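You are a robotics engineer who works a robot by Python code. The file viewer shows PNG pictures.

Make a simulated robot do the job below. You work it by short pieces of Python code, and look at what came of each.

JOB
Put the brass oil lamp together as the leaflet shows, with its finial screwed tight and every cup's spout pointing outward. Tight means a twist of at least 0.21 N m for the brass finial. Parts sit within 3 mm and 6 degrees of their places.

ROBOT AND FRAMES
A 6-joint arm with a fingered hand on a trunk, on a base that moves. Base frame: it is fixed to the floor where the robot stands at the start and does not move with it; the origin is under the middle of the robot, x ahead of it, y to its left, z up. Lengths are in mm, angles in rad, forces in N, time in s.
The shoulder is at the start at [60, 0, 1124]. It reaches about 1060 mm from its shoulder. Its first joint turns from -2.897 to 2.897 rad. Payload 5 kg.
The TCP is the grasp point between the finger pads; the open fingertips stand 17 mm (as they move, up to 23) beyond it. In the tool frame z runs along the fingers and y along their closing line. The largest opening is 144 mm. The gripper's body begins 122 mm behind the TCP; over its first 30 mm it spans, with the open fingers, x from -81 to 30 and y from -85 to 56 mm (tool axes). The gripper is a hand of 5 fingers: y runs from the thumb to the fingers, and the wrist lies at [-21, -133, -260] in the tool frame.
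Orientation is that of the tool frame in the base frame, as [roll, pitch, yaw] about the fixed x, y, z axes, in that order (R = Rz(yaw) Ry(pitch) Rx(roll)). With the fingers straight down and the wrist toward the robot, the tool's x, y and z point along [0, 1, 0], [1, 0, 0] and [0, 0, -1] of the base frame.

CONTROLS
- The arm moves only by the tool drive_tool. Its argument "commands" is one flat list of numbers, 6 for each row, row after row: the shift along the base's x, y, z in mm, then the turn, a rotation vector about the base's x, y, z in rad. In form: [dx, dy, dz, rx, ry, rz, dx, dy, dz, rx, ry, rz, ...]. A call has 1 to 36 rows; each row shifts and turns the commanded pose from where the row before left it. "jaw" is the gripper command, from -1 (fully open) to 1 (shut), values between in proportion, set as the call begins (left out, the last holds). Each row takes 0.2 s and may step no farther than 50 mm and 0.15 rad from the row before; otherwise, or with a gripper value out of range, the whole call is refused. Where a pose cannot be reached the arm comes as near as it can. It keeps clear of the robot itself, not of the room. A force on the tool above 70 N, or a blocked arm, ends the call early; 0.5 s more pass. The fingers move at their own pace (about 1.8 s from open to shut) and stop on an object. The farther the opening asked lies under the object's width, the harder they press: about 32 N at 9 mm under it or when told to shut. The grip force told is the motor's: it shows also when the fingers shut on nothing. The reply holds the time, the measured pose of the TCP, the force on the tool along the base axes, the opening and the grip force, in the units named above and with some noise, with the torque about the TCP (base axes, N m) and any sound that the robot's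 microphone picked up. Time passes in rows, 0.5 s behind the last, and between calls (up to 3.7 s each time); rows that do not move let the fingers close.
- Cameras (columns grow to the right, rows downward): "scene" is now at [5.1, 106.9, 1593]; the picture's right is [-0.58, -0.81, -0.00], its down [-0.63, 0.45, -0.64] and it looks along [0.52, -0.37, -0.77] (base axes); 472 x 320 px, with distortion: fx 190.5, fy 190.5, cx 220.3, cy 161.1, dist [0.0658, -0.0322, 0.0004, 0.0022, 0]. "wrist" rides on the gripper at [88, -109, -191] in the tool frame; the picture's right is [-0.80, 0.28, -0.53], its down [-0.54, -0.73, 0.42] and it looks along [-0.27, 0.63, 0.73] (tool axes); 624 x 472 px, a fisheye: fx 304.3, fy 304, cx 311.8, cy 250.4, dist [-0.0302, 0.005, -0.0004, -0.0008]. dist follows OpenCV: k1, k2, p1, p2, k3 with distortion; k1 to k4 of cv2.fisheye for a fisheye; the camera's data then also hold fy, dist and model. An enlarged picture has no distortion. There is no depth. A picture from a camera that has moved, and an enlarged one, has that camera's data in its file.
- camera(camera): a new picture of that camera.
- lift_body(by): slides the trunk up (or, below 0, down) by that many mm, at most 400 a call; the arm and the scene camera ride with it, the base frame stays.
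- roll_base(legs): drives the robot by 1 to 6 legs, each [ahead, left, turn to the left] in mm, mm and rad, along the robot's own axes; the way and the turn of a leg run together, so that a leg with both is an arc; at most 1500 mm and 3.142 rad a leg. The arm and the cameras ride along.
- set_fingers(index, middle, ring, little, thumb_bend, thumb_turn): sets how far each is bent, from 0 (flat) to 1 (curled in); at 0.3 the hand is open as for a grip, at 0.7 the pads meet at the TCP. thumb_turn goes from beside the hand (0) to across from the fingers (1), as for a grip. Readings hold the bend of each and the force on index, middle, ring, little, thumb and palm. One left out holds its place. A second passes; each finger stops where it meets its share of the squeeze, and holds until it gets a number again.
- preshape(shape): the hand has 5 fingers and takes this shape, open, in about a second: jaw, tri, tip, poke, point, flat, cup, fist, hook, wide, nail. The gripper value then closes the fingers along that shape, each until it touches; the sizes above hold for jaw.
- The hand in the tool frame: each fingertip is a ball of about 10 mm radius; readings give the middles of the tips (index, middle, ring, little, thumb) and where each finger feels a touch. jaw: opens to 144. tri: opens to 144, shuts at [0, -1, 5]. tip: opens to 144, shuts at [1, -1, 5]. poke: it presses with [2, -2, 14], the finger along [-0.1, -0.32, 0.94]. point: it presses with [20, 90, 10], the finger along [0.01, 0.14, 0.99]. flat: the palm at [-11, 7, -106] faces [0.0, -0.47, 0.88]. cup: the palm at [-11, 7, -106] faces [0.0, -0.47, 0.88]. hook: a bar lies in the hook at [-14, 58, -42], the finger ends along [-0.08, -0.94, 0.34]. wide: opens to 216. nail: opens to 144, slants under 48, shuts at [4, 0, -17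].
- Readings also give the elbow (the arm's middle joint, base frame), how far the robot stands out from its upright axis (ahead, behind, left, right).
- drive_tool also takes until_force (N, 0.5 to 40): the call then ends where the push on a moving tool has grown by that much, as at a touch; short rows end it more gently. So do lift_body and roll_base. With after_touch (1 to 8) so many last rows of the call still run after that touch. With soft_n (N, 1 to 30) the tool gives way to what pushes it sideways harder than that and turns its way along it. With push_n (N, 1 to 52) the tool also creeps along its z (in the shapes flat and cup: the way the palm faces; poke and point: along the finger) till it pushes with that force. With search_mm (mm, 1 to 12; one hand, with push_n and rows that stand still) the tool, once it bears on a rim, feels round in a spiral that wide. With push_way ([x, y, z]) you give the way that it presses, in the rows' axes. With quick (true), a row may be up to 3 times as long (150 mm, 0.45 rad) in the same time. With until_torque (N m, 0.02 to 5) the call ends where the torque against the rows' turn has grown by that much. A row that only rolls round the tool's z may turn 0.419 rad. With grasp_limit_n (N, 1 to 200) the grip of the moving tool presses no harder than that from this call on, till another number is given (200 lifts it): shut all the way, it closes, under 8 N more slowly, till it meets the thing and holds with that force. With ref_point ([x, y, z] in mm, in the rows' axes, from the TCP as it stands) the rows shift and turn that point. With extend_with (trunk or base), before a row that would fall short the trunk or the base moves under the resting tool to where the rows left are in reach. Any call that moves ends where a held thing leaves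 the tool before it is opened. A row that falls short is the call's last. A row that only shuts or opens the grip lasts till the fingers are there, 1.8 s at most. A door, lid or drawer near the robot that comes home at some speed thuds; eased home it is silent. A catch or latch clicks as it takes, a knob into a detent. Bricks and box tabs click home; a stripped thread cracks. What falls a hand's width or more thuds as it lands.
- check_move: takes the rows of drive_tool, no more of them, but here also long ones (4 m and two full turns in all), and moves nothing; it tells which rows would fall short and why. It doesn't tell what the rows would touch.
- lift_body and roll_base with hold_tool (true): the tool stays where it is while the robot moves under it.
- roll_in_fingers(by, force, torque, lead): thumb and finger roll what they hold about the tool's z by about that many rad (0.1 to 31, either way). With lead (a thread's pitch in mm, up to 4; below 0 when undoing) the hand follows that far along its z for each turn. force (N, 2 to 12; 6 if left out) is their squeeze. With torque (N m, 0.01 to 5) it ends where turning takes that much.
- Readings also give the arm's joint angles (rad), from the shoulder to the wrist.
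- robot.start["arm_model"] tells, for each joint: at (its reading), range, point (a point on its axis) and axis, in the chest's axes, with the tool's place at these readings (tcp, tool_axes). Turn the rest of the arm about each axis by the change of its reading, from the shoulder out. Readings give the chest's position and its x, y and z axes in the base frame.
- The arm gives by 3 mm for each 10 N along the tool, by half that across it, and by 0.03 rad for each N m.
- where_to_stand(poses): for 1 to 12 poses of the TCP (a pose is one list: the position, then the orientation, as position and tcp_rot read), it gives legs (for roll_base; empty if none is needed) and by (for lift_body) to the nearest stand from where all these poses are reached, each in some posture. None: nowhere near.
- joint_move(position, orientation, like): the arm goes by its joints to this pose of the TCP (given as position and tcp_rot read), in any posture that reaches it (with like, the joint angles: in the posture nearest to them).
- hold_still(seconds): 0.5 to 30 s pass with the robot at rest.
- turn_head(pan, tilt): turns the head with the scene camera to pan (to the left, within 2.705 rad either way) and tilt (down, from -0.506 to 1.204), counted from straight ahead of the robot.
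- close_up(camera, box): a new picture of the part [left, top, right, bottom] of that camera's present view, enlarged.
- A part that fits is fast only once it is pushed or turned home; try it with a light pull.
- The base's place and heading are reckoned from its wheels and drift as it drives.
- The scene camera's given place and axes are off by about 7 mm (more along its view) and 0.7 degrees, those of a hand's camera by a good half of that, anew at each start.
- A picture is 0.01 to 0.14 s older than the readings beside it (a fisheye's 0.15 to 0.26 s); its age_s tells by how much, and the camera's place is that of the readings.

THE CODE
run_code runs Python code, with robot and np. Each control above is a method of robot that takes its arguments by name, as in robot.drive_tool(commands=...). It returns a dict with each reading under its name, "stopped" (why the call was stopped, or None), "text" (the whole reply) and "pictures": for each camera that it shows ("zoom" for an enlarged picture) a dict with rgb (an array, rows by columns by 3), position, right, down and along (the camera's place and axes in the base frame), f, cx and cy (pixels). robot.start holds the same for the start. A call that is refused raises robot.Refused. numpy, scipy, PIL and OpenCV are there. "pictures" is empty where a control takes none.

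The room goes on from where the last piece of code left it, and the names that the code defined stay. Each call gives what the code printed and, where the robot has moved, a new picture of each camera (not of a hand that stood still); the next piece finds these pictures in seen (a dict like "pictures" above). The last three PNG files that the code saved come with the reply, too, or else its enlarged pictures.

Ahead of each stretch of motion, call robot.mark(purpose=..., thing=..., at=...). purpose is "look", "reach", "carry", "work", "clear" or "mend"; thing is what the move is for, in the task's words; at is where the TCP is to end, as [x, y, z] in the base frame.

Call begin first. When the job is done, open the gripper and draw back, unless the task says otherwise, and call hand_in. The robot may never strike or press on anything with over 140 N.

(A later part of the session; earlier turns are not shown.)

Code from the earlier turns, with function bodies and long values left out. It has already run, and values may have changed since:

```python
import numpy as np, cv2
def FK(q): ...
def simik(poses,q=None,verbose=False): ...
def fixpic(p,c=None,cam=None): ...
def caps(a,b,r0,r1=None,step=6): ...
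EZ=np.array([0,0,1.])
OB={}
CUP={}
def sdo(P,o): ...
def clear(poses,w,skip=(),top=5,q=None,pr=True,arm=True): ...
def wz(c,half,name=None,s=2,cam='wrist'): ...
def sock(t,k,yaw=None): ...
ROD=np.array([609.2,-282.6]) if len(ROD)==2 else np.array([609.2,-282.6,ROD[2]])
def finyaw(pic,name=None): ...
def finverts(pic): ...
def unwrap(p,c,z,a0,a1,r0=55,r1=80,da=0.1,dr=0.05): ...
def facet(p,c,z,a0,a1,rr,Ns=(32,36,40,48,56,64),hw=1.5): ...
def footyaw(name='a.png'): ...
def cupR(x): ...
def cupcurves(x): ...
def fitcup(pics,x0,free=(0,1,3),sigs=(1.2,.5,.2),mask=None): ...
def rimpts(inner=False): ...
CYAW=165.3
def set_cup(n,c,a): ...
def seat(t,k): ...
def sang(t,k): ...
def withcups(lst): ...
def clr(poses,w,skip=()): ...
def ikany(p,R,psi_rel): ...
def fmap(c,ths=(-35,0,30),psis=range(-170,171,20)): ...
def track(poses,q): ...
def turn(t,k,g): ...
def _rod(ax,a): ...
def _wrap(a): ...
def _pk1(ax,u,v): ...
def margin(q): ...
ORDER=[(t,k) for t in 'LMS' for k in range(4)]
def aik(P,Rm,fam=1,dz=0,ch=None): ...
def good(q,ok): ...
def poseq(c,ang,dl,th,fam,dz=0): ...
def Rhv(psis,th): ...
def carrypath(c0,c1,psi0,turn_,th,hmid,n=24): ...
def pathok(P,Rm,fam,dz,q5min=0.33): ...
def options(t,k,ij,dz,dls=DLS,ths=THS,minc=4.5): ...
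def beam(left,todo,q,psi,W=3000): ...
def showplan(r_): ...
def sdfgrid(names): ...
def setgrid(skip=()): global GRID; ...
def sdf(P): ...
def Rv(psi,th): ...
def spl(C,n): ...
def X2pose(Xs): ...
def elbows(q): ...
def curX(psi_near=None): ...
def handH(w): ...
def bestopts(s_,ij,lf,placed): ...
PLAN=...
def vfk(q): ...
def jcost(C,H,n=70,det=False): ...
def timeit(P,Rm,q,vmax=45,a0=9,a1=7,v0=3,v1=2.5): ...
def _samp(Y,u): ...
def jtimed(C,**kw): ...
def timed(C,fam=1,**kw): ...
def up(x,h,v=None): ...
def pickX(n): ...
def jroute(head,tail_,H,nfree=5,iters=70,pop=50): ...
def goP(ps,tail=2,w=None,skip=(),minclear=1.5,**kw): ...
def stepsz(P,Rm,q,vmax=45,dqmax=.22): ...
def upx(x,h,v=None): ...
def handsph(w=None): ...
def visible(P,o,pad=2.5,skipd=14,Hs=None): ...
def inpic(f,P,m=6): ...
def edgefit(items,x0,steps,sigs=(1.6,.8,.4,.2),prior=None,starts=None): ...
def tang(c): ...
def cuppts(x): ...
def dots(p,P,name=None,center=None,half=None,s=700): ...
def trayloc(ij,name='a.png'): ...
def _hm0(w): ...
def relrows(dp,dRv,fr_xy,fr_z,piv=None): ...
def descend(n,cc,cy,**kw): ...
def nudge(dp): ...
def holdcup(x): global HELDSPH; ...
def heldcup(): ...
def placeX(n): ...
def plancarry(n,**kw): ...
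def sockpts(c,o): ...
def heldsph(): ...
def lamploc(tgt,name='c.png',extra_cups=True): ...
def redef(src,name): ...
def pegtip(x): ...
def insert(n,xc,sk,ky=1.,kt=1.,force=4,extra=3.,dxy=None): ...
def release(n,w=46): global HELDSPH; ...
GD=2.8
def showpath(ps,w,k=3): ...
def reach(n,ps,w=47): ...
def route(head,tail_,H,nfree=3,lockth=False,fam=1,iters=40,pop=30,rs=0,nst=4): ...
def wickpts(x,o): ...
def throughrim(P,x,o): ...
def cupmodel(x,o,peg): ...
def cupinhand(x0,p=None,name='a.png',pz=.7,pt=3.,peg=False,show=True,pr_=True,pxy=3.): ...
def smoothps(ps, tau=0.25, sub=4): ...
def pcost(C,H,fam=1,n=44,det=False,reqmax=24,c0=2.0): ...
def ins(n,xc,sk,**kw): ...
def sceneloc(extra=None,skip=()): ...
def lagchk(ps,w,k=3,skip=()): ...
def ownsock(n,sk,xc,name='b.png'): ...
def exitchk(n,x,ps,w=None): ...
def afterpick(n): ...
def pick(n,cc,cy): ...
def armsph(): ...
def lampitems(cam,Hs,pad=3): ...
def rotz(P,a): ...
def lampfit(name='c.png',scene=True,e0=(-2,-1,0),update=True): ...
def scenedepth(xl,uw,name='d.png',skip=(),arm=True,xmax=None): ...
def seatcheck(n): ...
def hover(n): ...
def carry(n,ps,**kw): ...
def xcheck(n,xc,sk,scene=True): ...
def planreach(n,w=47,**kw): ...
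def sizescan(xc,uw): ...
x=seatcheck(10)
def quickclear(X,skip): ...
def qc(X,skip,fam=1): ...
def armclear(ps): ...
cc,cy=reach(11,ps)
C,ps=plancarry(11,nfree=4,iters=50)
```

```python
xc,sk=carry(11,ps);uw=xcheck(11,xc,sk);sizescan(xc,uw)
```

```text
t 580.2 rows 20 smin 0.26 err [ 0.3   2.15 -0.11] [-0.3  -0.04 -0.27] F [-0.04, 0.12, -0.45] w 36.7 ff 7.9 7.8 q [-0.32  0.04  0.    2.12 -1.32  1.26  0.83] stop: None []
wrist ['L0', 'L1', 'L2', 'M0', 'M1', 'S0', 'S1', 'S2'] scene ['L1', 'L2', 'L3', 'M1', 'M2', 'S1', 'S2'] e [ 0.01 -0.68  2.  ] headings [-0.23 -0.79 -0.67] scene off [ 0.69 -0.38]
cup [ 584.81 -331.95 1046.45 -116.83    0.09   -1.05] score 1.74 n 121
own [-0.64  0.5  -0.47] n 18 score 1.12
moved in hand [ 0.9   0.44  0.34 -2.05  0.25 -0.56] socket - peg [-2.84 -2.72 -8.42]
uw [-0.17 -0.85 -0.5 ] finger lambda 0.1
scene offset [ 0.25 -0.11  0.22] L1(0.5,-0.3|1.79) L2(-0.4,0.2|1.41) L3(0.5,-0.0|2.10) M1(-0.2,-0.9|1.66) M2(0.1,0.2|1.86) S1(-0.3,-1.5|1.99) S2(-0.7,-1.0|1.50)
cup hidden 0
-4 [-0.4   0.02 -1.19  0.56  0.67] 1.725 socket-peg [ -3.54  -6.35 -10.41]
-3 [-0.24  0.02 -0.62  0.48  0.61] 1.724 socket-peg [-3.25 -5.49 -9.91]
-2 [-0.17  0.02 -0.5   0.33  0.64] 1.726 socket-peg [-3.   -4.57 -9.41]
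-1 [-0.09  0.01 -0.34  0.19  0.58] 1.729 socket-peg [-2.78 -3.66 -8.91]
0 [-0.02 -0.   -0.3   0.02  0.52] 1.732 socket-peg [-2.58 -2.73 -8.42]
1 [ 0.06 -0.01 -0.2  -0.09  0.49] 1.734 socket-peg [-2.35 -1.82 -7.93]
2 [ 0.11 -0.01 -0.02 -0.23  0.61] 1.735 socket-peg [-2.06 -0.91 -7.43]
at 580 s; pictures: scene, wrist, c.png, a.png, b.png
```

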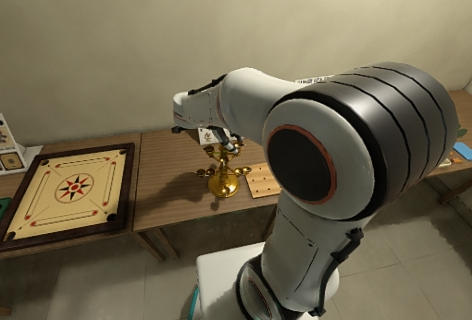

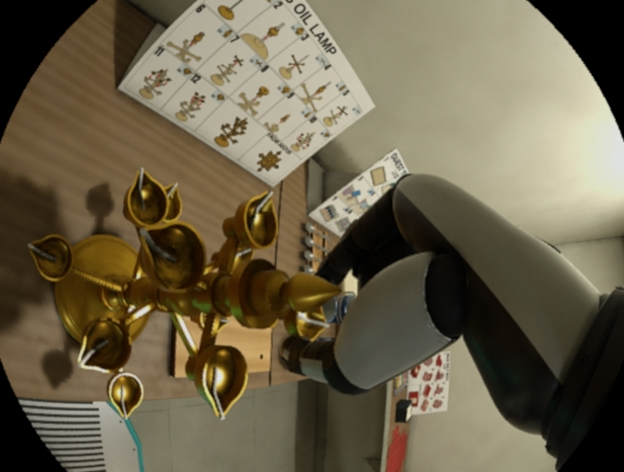

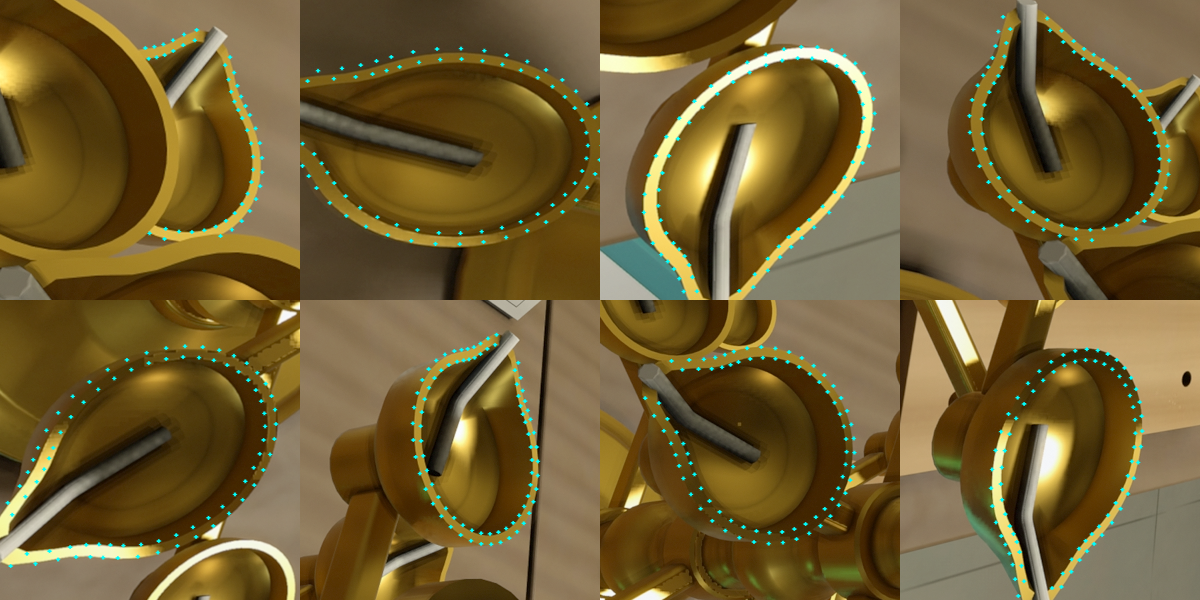

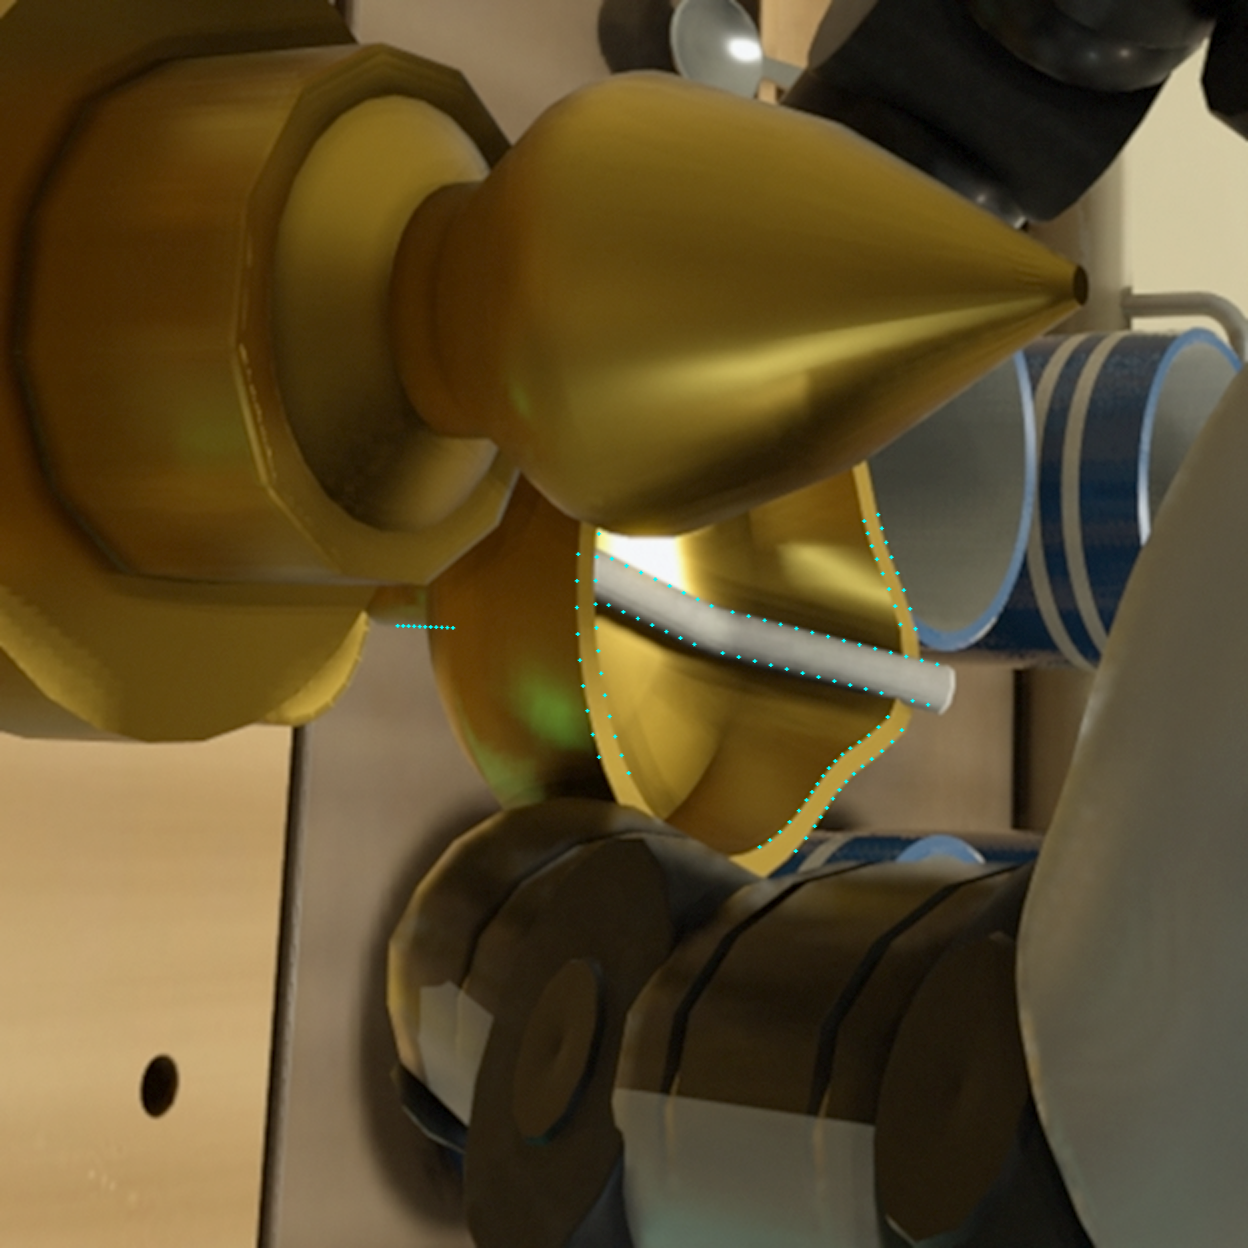

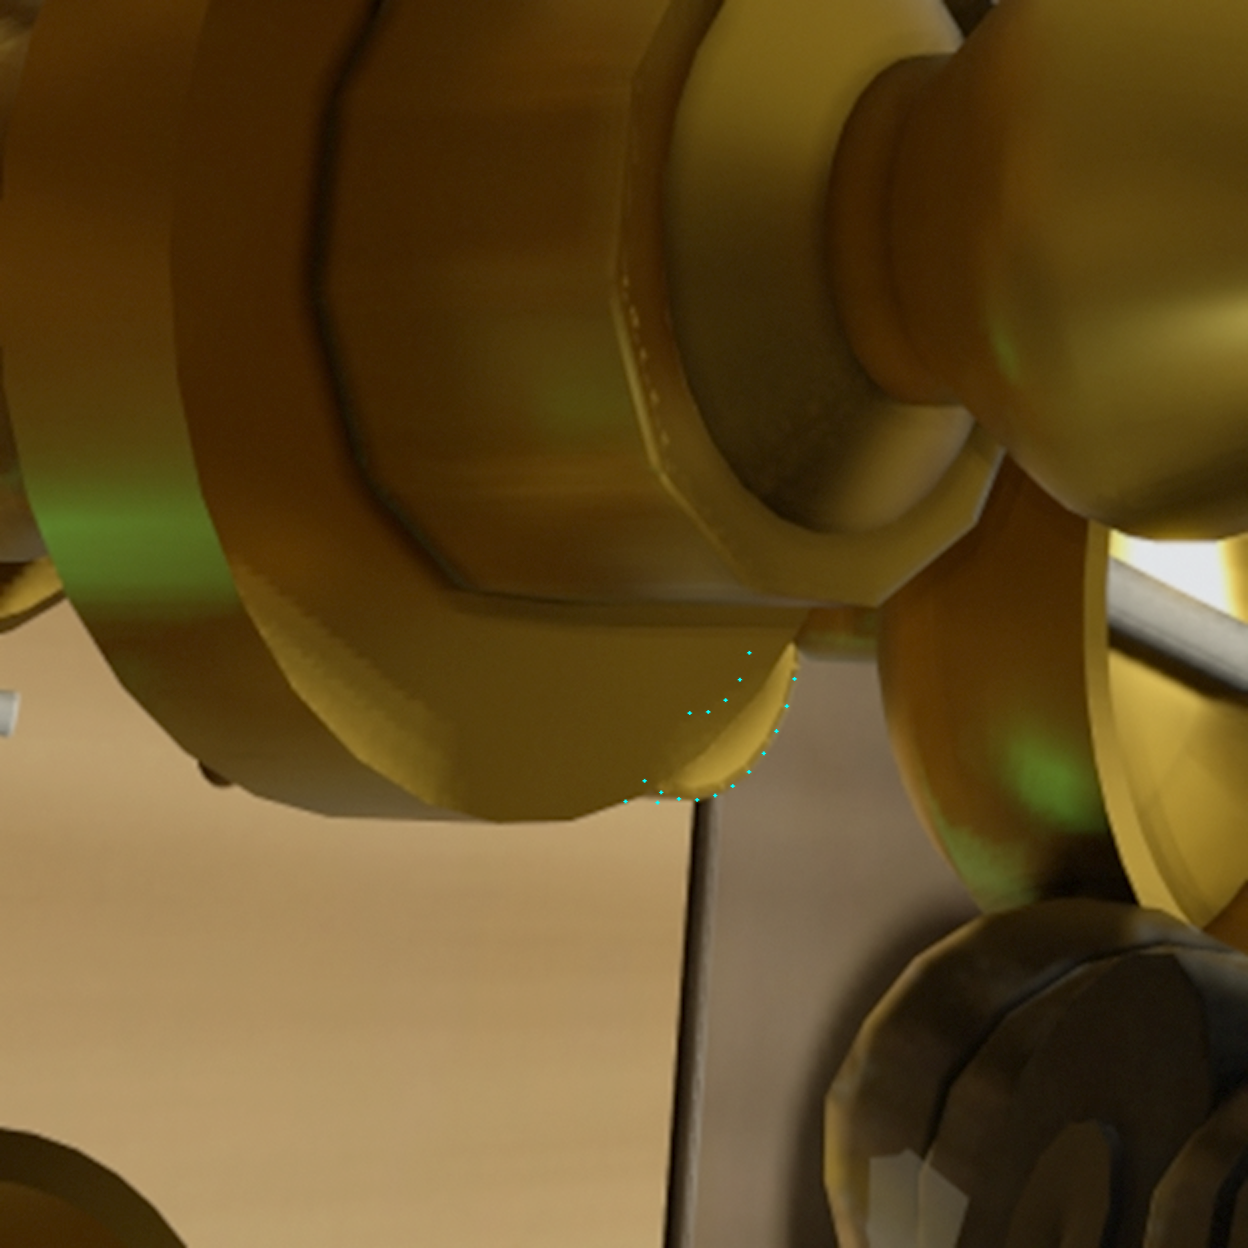

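```python
p=wz(xc[:3]-[0,0,20],70,cam='scene');o=fixpic(p)['position'];c=sock('S',3);P,T_=sockpts(c,o);u=(c-o)/np.linalg.norm(c-o);e1=np.cross(u,EZ);e1/=np.linalg.norm(e1);e2=np.cross(u,e1)
m=visible(P,o,pad=0,Hs=np.vstack([handsph(),heldsph()]),skipd=24);print(m.sum())
y,s=edgefit([(p,lambda y:(P[m]+y[0]*e1+y[1]*e2,T_[m]))],[0,0],[.4,.4],sigs=(.7,.45));es=y[0]*e1+y[1]*e2;print(es)
x0=xc-np.r_[sk-c-es,0,0,0];Pc,_=cuppts(x0);ax=cupR(x0)[:,2];e3=np.cross(ax,x0[:3]-o);e3/=np.linalg.norm(e3)
Pg=np.vstack([x0[:3]-ax*np.linspace(22,29,5)[:,None]+s*4*e3 for s in(1,-1)])
dots(p,np.vstack([Pc[::3],Pg,P[m]+es]),'d.png',center=x0[:3]-[0,0,18],half=45,s=1000);dots(p,Pc[:1],'b.png',center=x0[:3]-[0,0,18],half=45,s=1000);None
```

```text
31
[-0.28 -0.25 -0.09]
at 580 s; pictures: d.png, b.png
```

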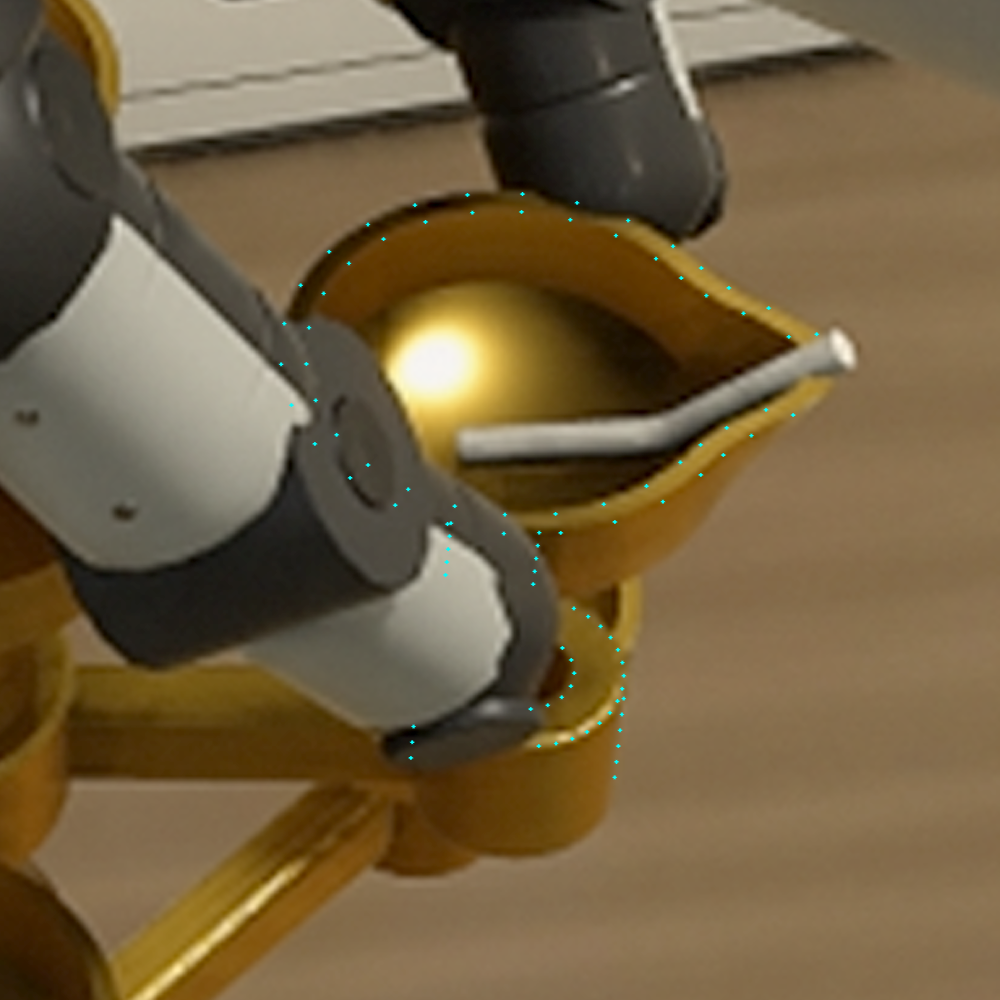

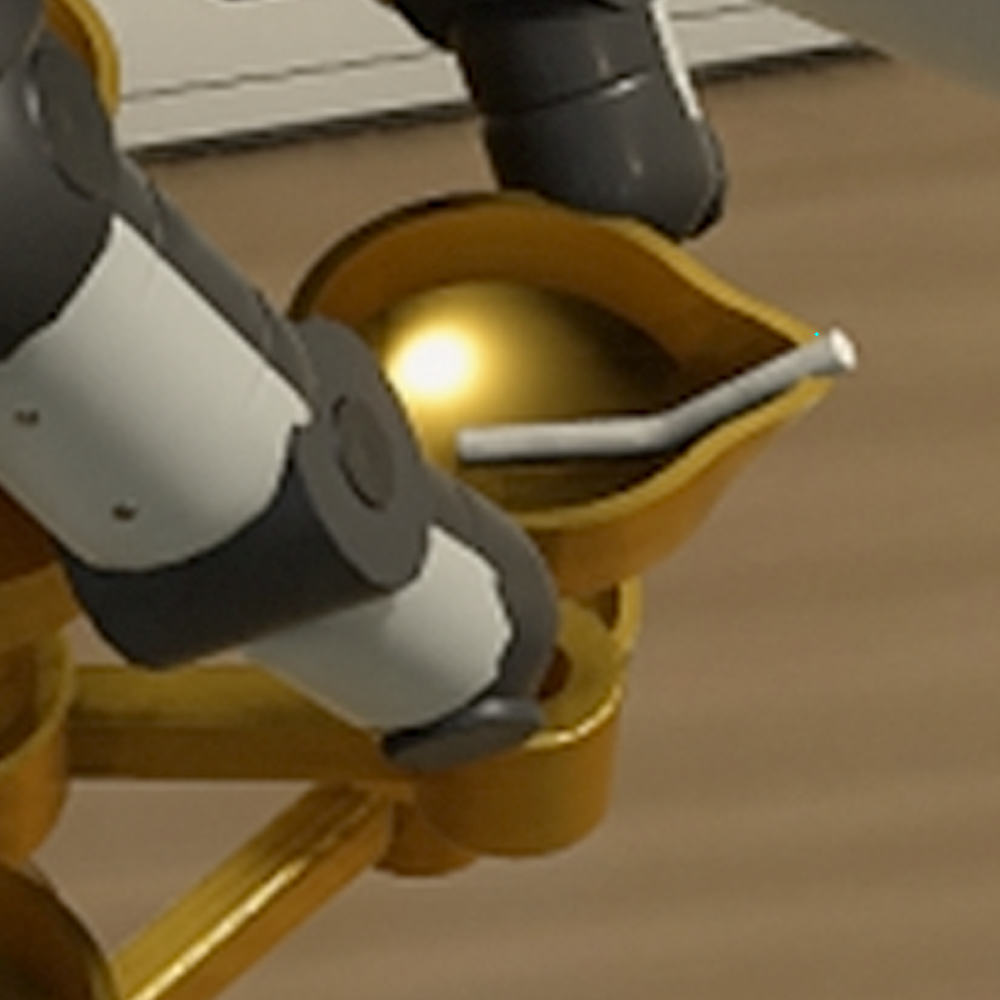

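```python
xc[5]+=.3
r=ins(11,xc,sk,force=3,extra=1.8,ky=1)
```

```text
dp [-2.68 -2.72 -8.42] dR [-0.06  0.45  0.18]
t 583.2 rows 11 smin 0.42 err [-0.46  0.25  0.  ] [ 0.09 -0.04  0.03] F [0.7, 1.1, 0.8] w 36.7 ff 7.9 7.8 q [-0.32  0.06  0.    2.15 -1.33  1.21  0.89] stop: stopped in row 11: the force on the tool changed by as much as was asked; the commanded pose now lies on the row's line, as far along as the tool got []
tip went [ -3.31  -4.13 -24.13] to seat -22.421825613097326 F [0.7, 1.1, 0.8] [-0.01, 0.0, 0.02]
cup [ 581.3  -336.73 1022.57 -115.33    0.69   -0.97] score 1.71 n 107
off seat [-1.25 -2.11 -1.45] yaw err 1.3
at 583 s; pictures: scene, wrist, a.png
```

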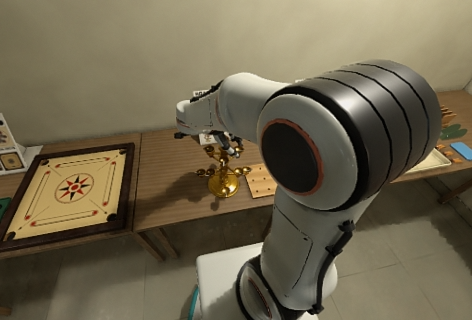

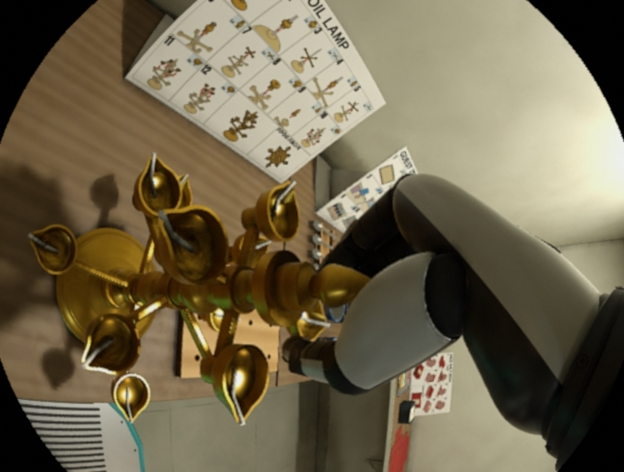

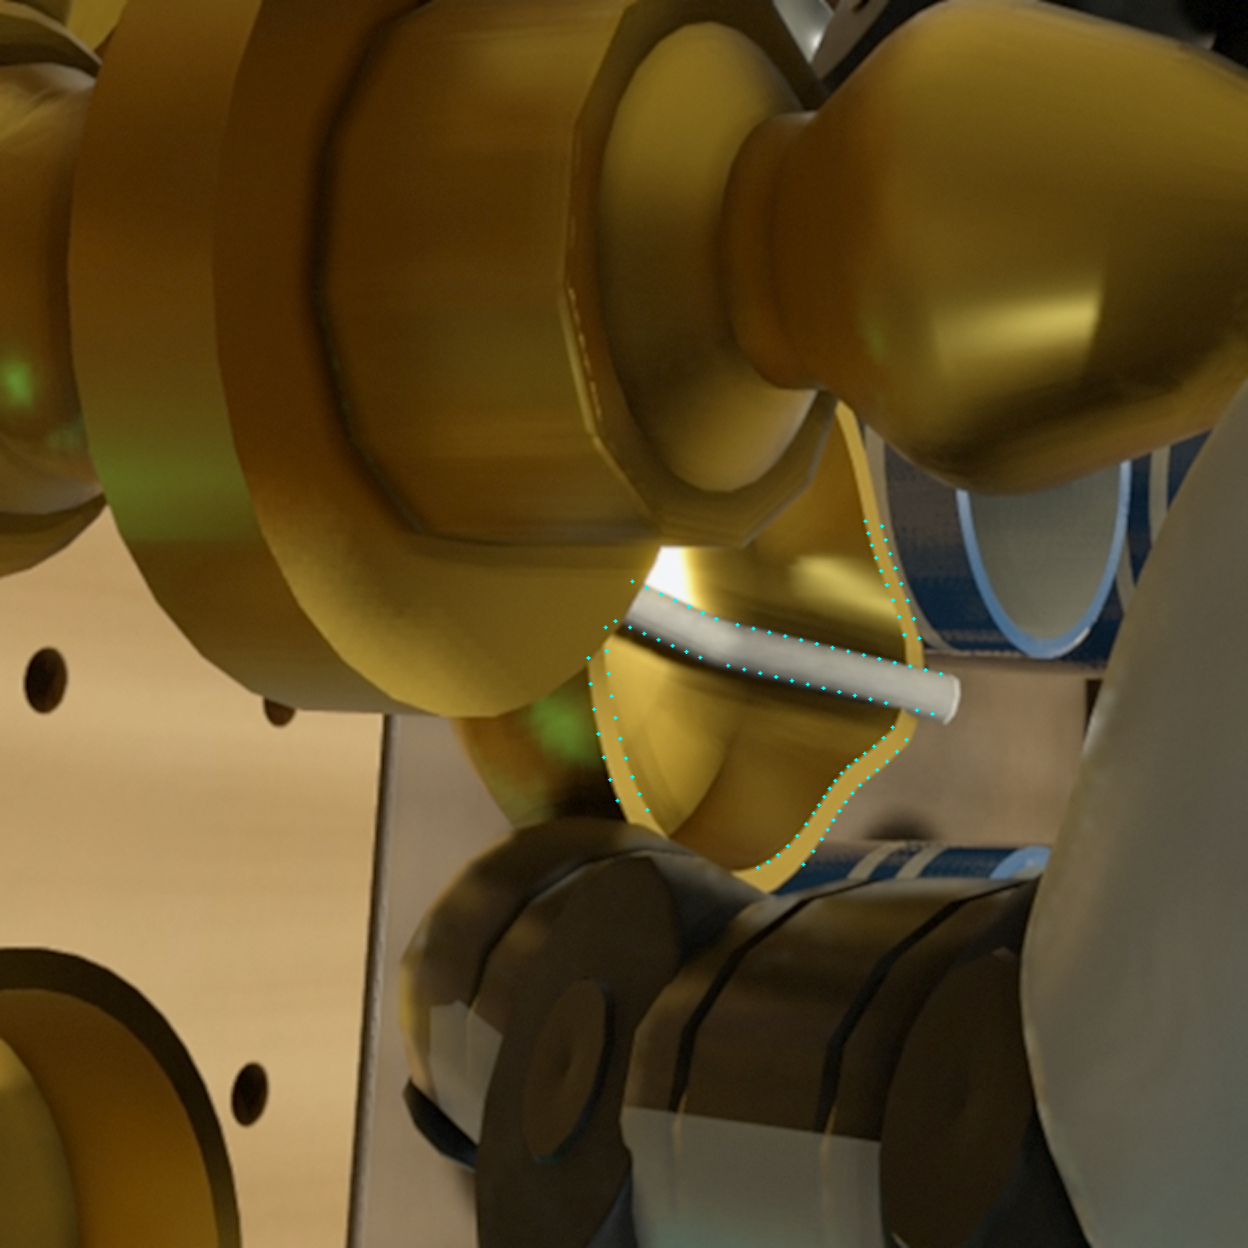

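```python
release(11); x=seatcheck(11)
print(finverts(wz([609,-283,1052],25)))
```

```text
w 45.7 [0.1, 0.1, 0.1, 0.1, 0.0, 0.0] [0.1, 0.6, 0.2] []
wrist ['L0', 'L1', 'L2', 'M0', 'M1', 'S0', 'S1', 'S2', 'S3'] scene ['L1', 'L2', 'L3', 'M1', 'M2', 'S1', 'S2'] e [-0.08 -2.1   0.15] headings [-0.25 -0.68 -1.22] scene off [ 0.4  -0.57]
cup [ 581.72 -336.11 1022.71 -115.7     0.14   -0.16] score 1.89 n 126
off seat [-1.39  0.42  0.06] yaw err 1.0
[(np.float64(15.86), [-0.06, -0.19, -1.65, 14.98]), (np.float64(15.86), [-0.06, -0.2, -1.66, 14.98]), (np.float64(16.35), [-0.16, -0.2, -2.24, 14.96]), (np.float64(15.39), [0.11, -0.18, 30.03, 14.94])]
at 585 s; pictures: scene, wrist, a.png
```

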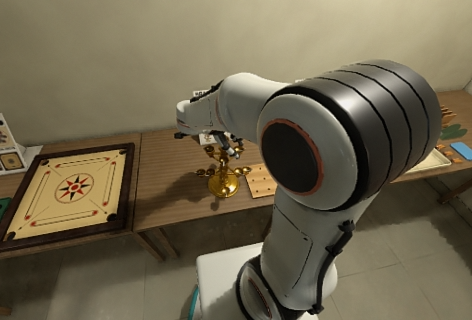

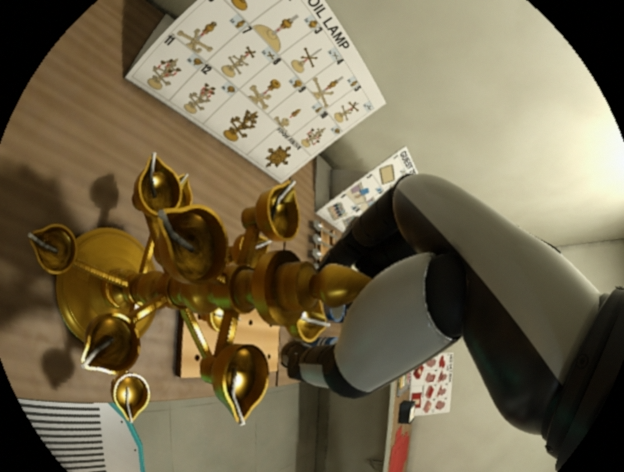

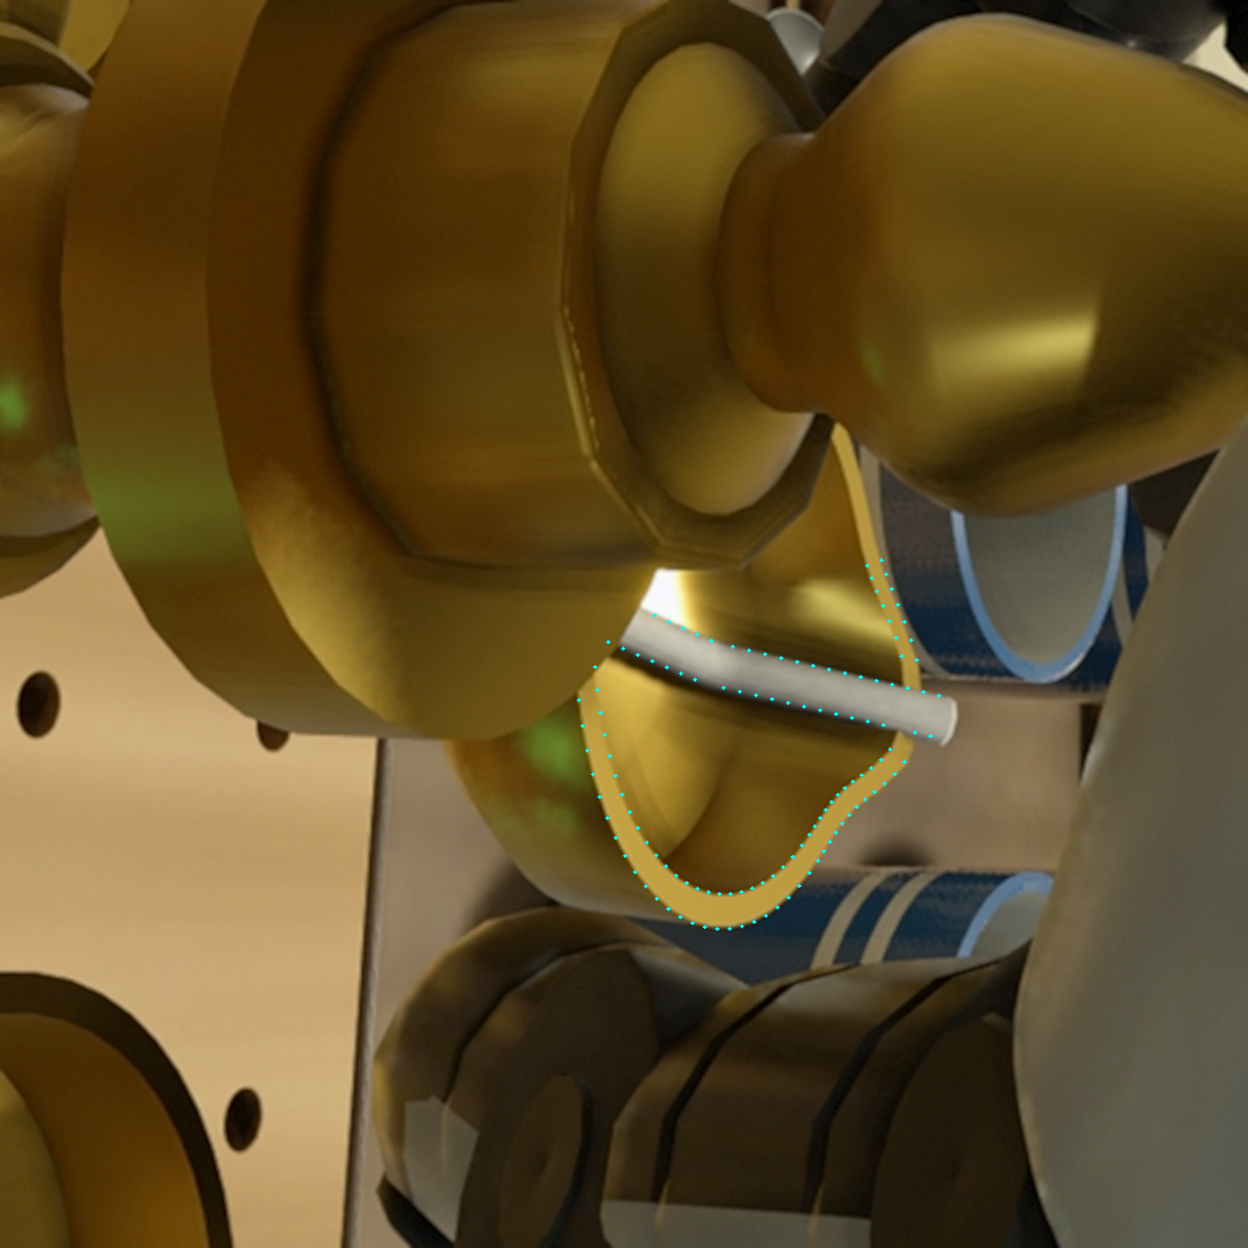

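```python
setgrid();x0=curX(CYAW+PLAN[11][2]+PLAN[11][4]);print(x0)
def viewscore(X):
    P,Rm=X2pose(X[None]);q,ok=aik(P,Rm,1)
    if not ok[0] or margin(q)[0]<.25 or abs(q[0,5])<.6: return None
    p,R=P[0],Rm[0];o=p+R@[88,-109,-191];al=R@[-.27,.63,.73];H=np.vstack(list(_hm0(46).values()));Hs=np.c_[p+H[:,:3]@R.T,H[:,3]];vis=[];ang=[]
    for s_ in ORDER:
        c=seat(*s_);Pp,_=cuppts(np.r_[c,sang(*s_),0,0]);vis.append(visible(Pp[::4],o,pad=3,Hs=Hs,skipd=30).mean());ang.append(np.degrees(np.arccos((c-o)@al/np.linalg.norm(c-o))))
    d=(sdf(Hs[:,:3])-Hs[:,3]).min()
    return round(np.mean(vis),2),round(min(vis),2),round(max(ang)),round(float(d)),o.round(),np.round(q[0],2)
res=[]
for x_ in (480,530,580):
  for y_ in (-400,-340,-280):
    for z_ in (1180,1230):
      for dpsi in (0,-25,-50):
        for th in (-20,0,15):
            X=np.array([x_,y_,z_,x0[3]+dpsi,th]);v=viewscore(X)
            if v and v[2]<52: res.append((v,X))
res.sort(key=lambda r:-r[0][0])
for v,X in res[:14]: print(X.round(),v)
```

```text
[ 580.22 -336.65 1019.35  316.48  -30.26]
[ 480. -280. 1230.  266.   15.] (np.float64(0.93), np.float64(0.67), 43, 37, array([ 521., -169., 1440.]), array([-0.44, -0.56,  0.  ,  2.14, -1.28,  1.83,  1.36]))
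[ 480. -280. 1180.  291.    0.] (np.float64(0.92), np.float64(0.57), 42, 37, array([ 520., -142., 1374.]), array([-0.35, -0.54,  0.  ,  2.22, -1.12,  1.56,  0.95]))
[ 480. -280. 1230.  291.    0.] (np.float64(0.92), np.float64(0.71), 42, 37, array([ 520., -142., 1424.]), array([-0.35, -0.54,  0.  ,  2.09, -1.16,  1.69,  0.82]))
[ 480. -280. 1230.  266.    0.] (np.float64(0.92), np.float64(0.48), 47, 37, array([ 574., -172., 1424.]), array([-0.39, -0.36,  0.  ,  1.97, -1.34,  2.04,  1.06]))
[ 530. -280. 1180.  316.    0.] (np.float64(0.92), np.float64(0.48), 35, 37, array([ 508., -138., 1374.]), array([-0.19, -0.53,  0.  ,  2.21, -0.81,  1.15,  0.56]))
[ 530. -280. 1230.  316.    0.] (np.float64(0.92), np.float64(0.67), 35, 37, array([ 508., -138., 1424.]), array([-0.19, -0.52,  0.  ,  2.08, -0.82,  1.28,  0.45]))
[ 530. -280. 1230.  266.   15.] (np.float64(0.92), np.float64(0.48), 41, 37, array([ 571., -169., 1440.]), array([-0.41, -0.41,  0.  ,  2.04, -1.25,  1.75,  1.4 ]))
[ 580. -280. 1230.  316.    0.] (np.float64(0.92), np.float64(0.64), 37, 37, array([ 558., -138., 1424.]), array([-0.2 , -0.38,  0.  ,  1.98, -0.82,  1.24,  0.5 ]))
[ 480. -400. 1230.  291.   15.] (np.float64(0.91), np.float64(0.31), 48, 37, array([ 470., -282., 1440.]), array([ 0.29, -0.63,  0.  ,  2.19, -0.56,  1.08,  0.54]))
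[ 480. -340. 1230.  291.    0.] (np.float64(0.91), np.float64(0.5), 48, 37, array([ 520., -202., 1424.]), array([-0.12, -0.53,  0.  ,  2.09, -1.04,  1.51,  0.71]))
[ 480. -280. 1180.  266.    0.] (np.float64(0.91), np.float64(0.57), 47, 37, array([ 574., -172., 1374.]), array([-0.39, -0.36,  0.  ,  2.09, -1.26,  1.9 ,  1.21]))
[ 480. -280. 1180.  266.   15.] (np.float64(0.91), np.float64(0.71), 43, 37, array([ 521., -169., 1390.]), array([-0.44, -0.56,  0.  ,  2.27, -1.23,  1.71,  1.49]))
[ 530. -400. 1230.  316.   15.] (np.float64(0.91), np.float64(0.4), 43, 37, array([ 471., -297., 1440.]), array([ 0.45, -0.46,  0.  ,  2.08, -0.04,  0.99, -0.21]))
[ 530. -340. 1180.  316.  -20.] (np.float64(0.91), np.float64(0.62), 50, 37, array([ 550., -154., 1332.]), array([-0.22, -0.34,  0.  ,  2.09, -1.12,  1.35,  0.45]))
at 585 s; pictures: none, as the robot has not moved
```

```python
x1=np.array([525,-305,1205,x0[3],-8.]);print(viewscore(x1))
C=route([x0,upx(x0,12),x0+[-1,-1,28,0,0]],[x1-[0,0,20,0,0],x1-[0,0,8,0,0],x1],handH(46),nfree=3,iters=50)
ps=timed(C,a0=9,a1=9);showpath(ps,46,1);lagchk(ps,46,k=1);exitchk(11,x,ps);print(armclear(ps))
```

```text
(np.float64(0.92), np.float64(0.62), 41, 37, array([ 521., -144., 1385.]), array([-0.2 , -0.47,  0.  ,  2.11, -0.93,  1.3 ,  0.45]))
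[np.float64(7.0), np.float64(7.2), np.float64(7.4), np.float64(7.6)] 7.0 {'L': 6.5, 'pen': 0.0, 'sm': 0.4, 'viol': 0.0, 'marg': 0.39, 'q5': (1.21, 1.3), 'zmax': 1205, 'arm': 23}
[ 580. -337. 1019.] -43 (2.8, 'p_S3', 'itip', 0)
[ 580. -337. 1027.] -43 (3.7, 'p_S3', 'itip', 0)
[ 579. -337. 1042.] -43 (13.8, 'p_S3', 'itip', 0)
[ 572. -333. 1066.] -43 (34.2, 'p_S3', 'itip', 0)
[ 561. -326. 1096.] -43 (52.2, 's_fin', 'itip', 0)
[ 547. -318. 1131.] -43 (66.0, 's_fin', 'itip', 0)
[ 535. -311. 1161.] -43 (85.3, 's_fin', 'itip', 0)
[ 527. -306. 1183.] -43 (103.6, 's_fin', 'itip', 0)
[ 525. -305. 1198.] -43 (116.2, 's_fin', 'itip', 0)
[ 525. -305. 1205.] -43 (121.8, 's_fin', 'itip', 0)
lag [(5.2, 'p_S3', 'itip', 0), (17.8, 's_fin', 'thumb', 0), (21.4, 's_cap', 'thumb', 0), (22.6, 'p_S2', 'thumb', 0)]
cmd [2.4, 3.2, 13.4, 33.9, 61.7, 95.8, 126.2]
lag [2.4, 4.7, 15.5, 36.2, 62.5, 91.4, 119.0]
[158, 164, 177, 202, 238, 283, 321, 347, 362, 368]
at 585 s; pictures: none, as the robot has not moved
```

```python
robot.mark(purpose='clear',thing='brass oil lamp',at=list(ps[-1][0]))
r=goP(ps,tail=2)
p=wz([*ROD[:2],950],150,'a.png');p2=wz([*ROD[:2],930],175,'d.png',cam='scene')
```

```text
t 587.9 rows 11 smin 0.34 err [ 0.51 -0.29  1.18] [ 0.09  0.21 -0.09] F [-0.04, 0.23, 0.21] w 45.6 ff 0.0 0.0 q [-0.2  -0.45  0.    2.09 -0.93  1.3   0.45] stop: None []
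at 588 s; pictures: scene, wrist, a.png, d.png
```

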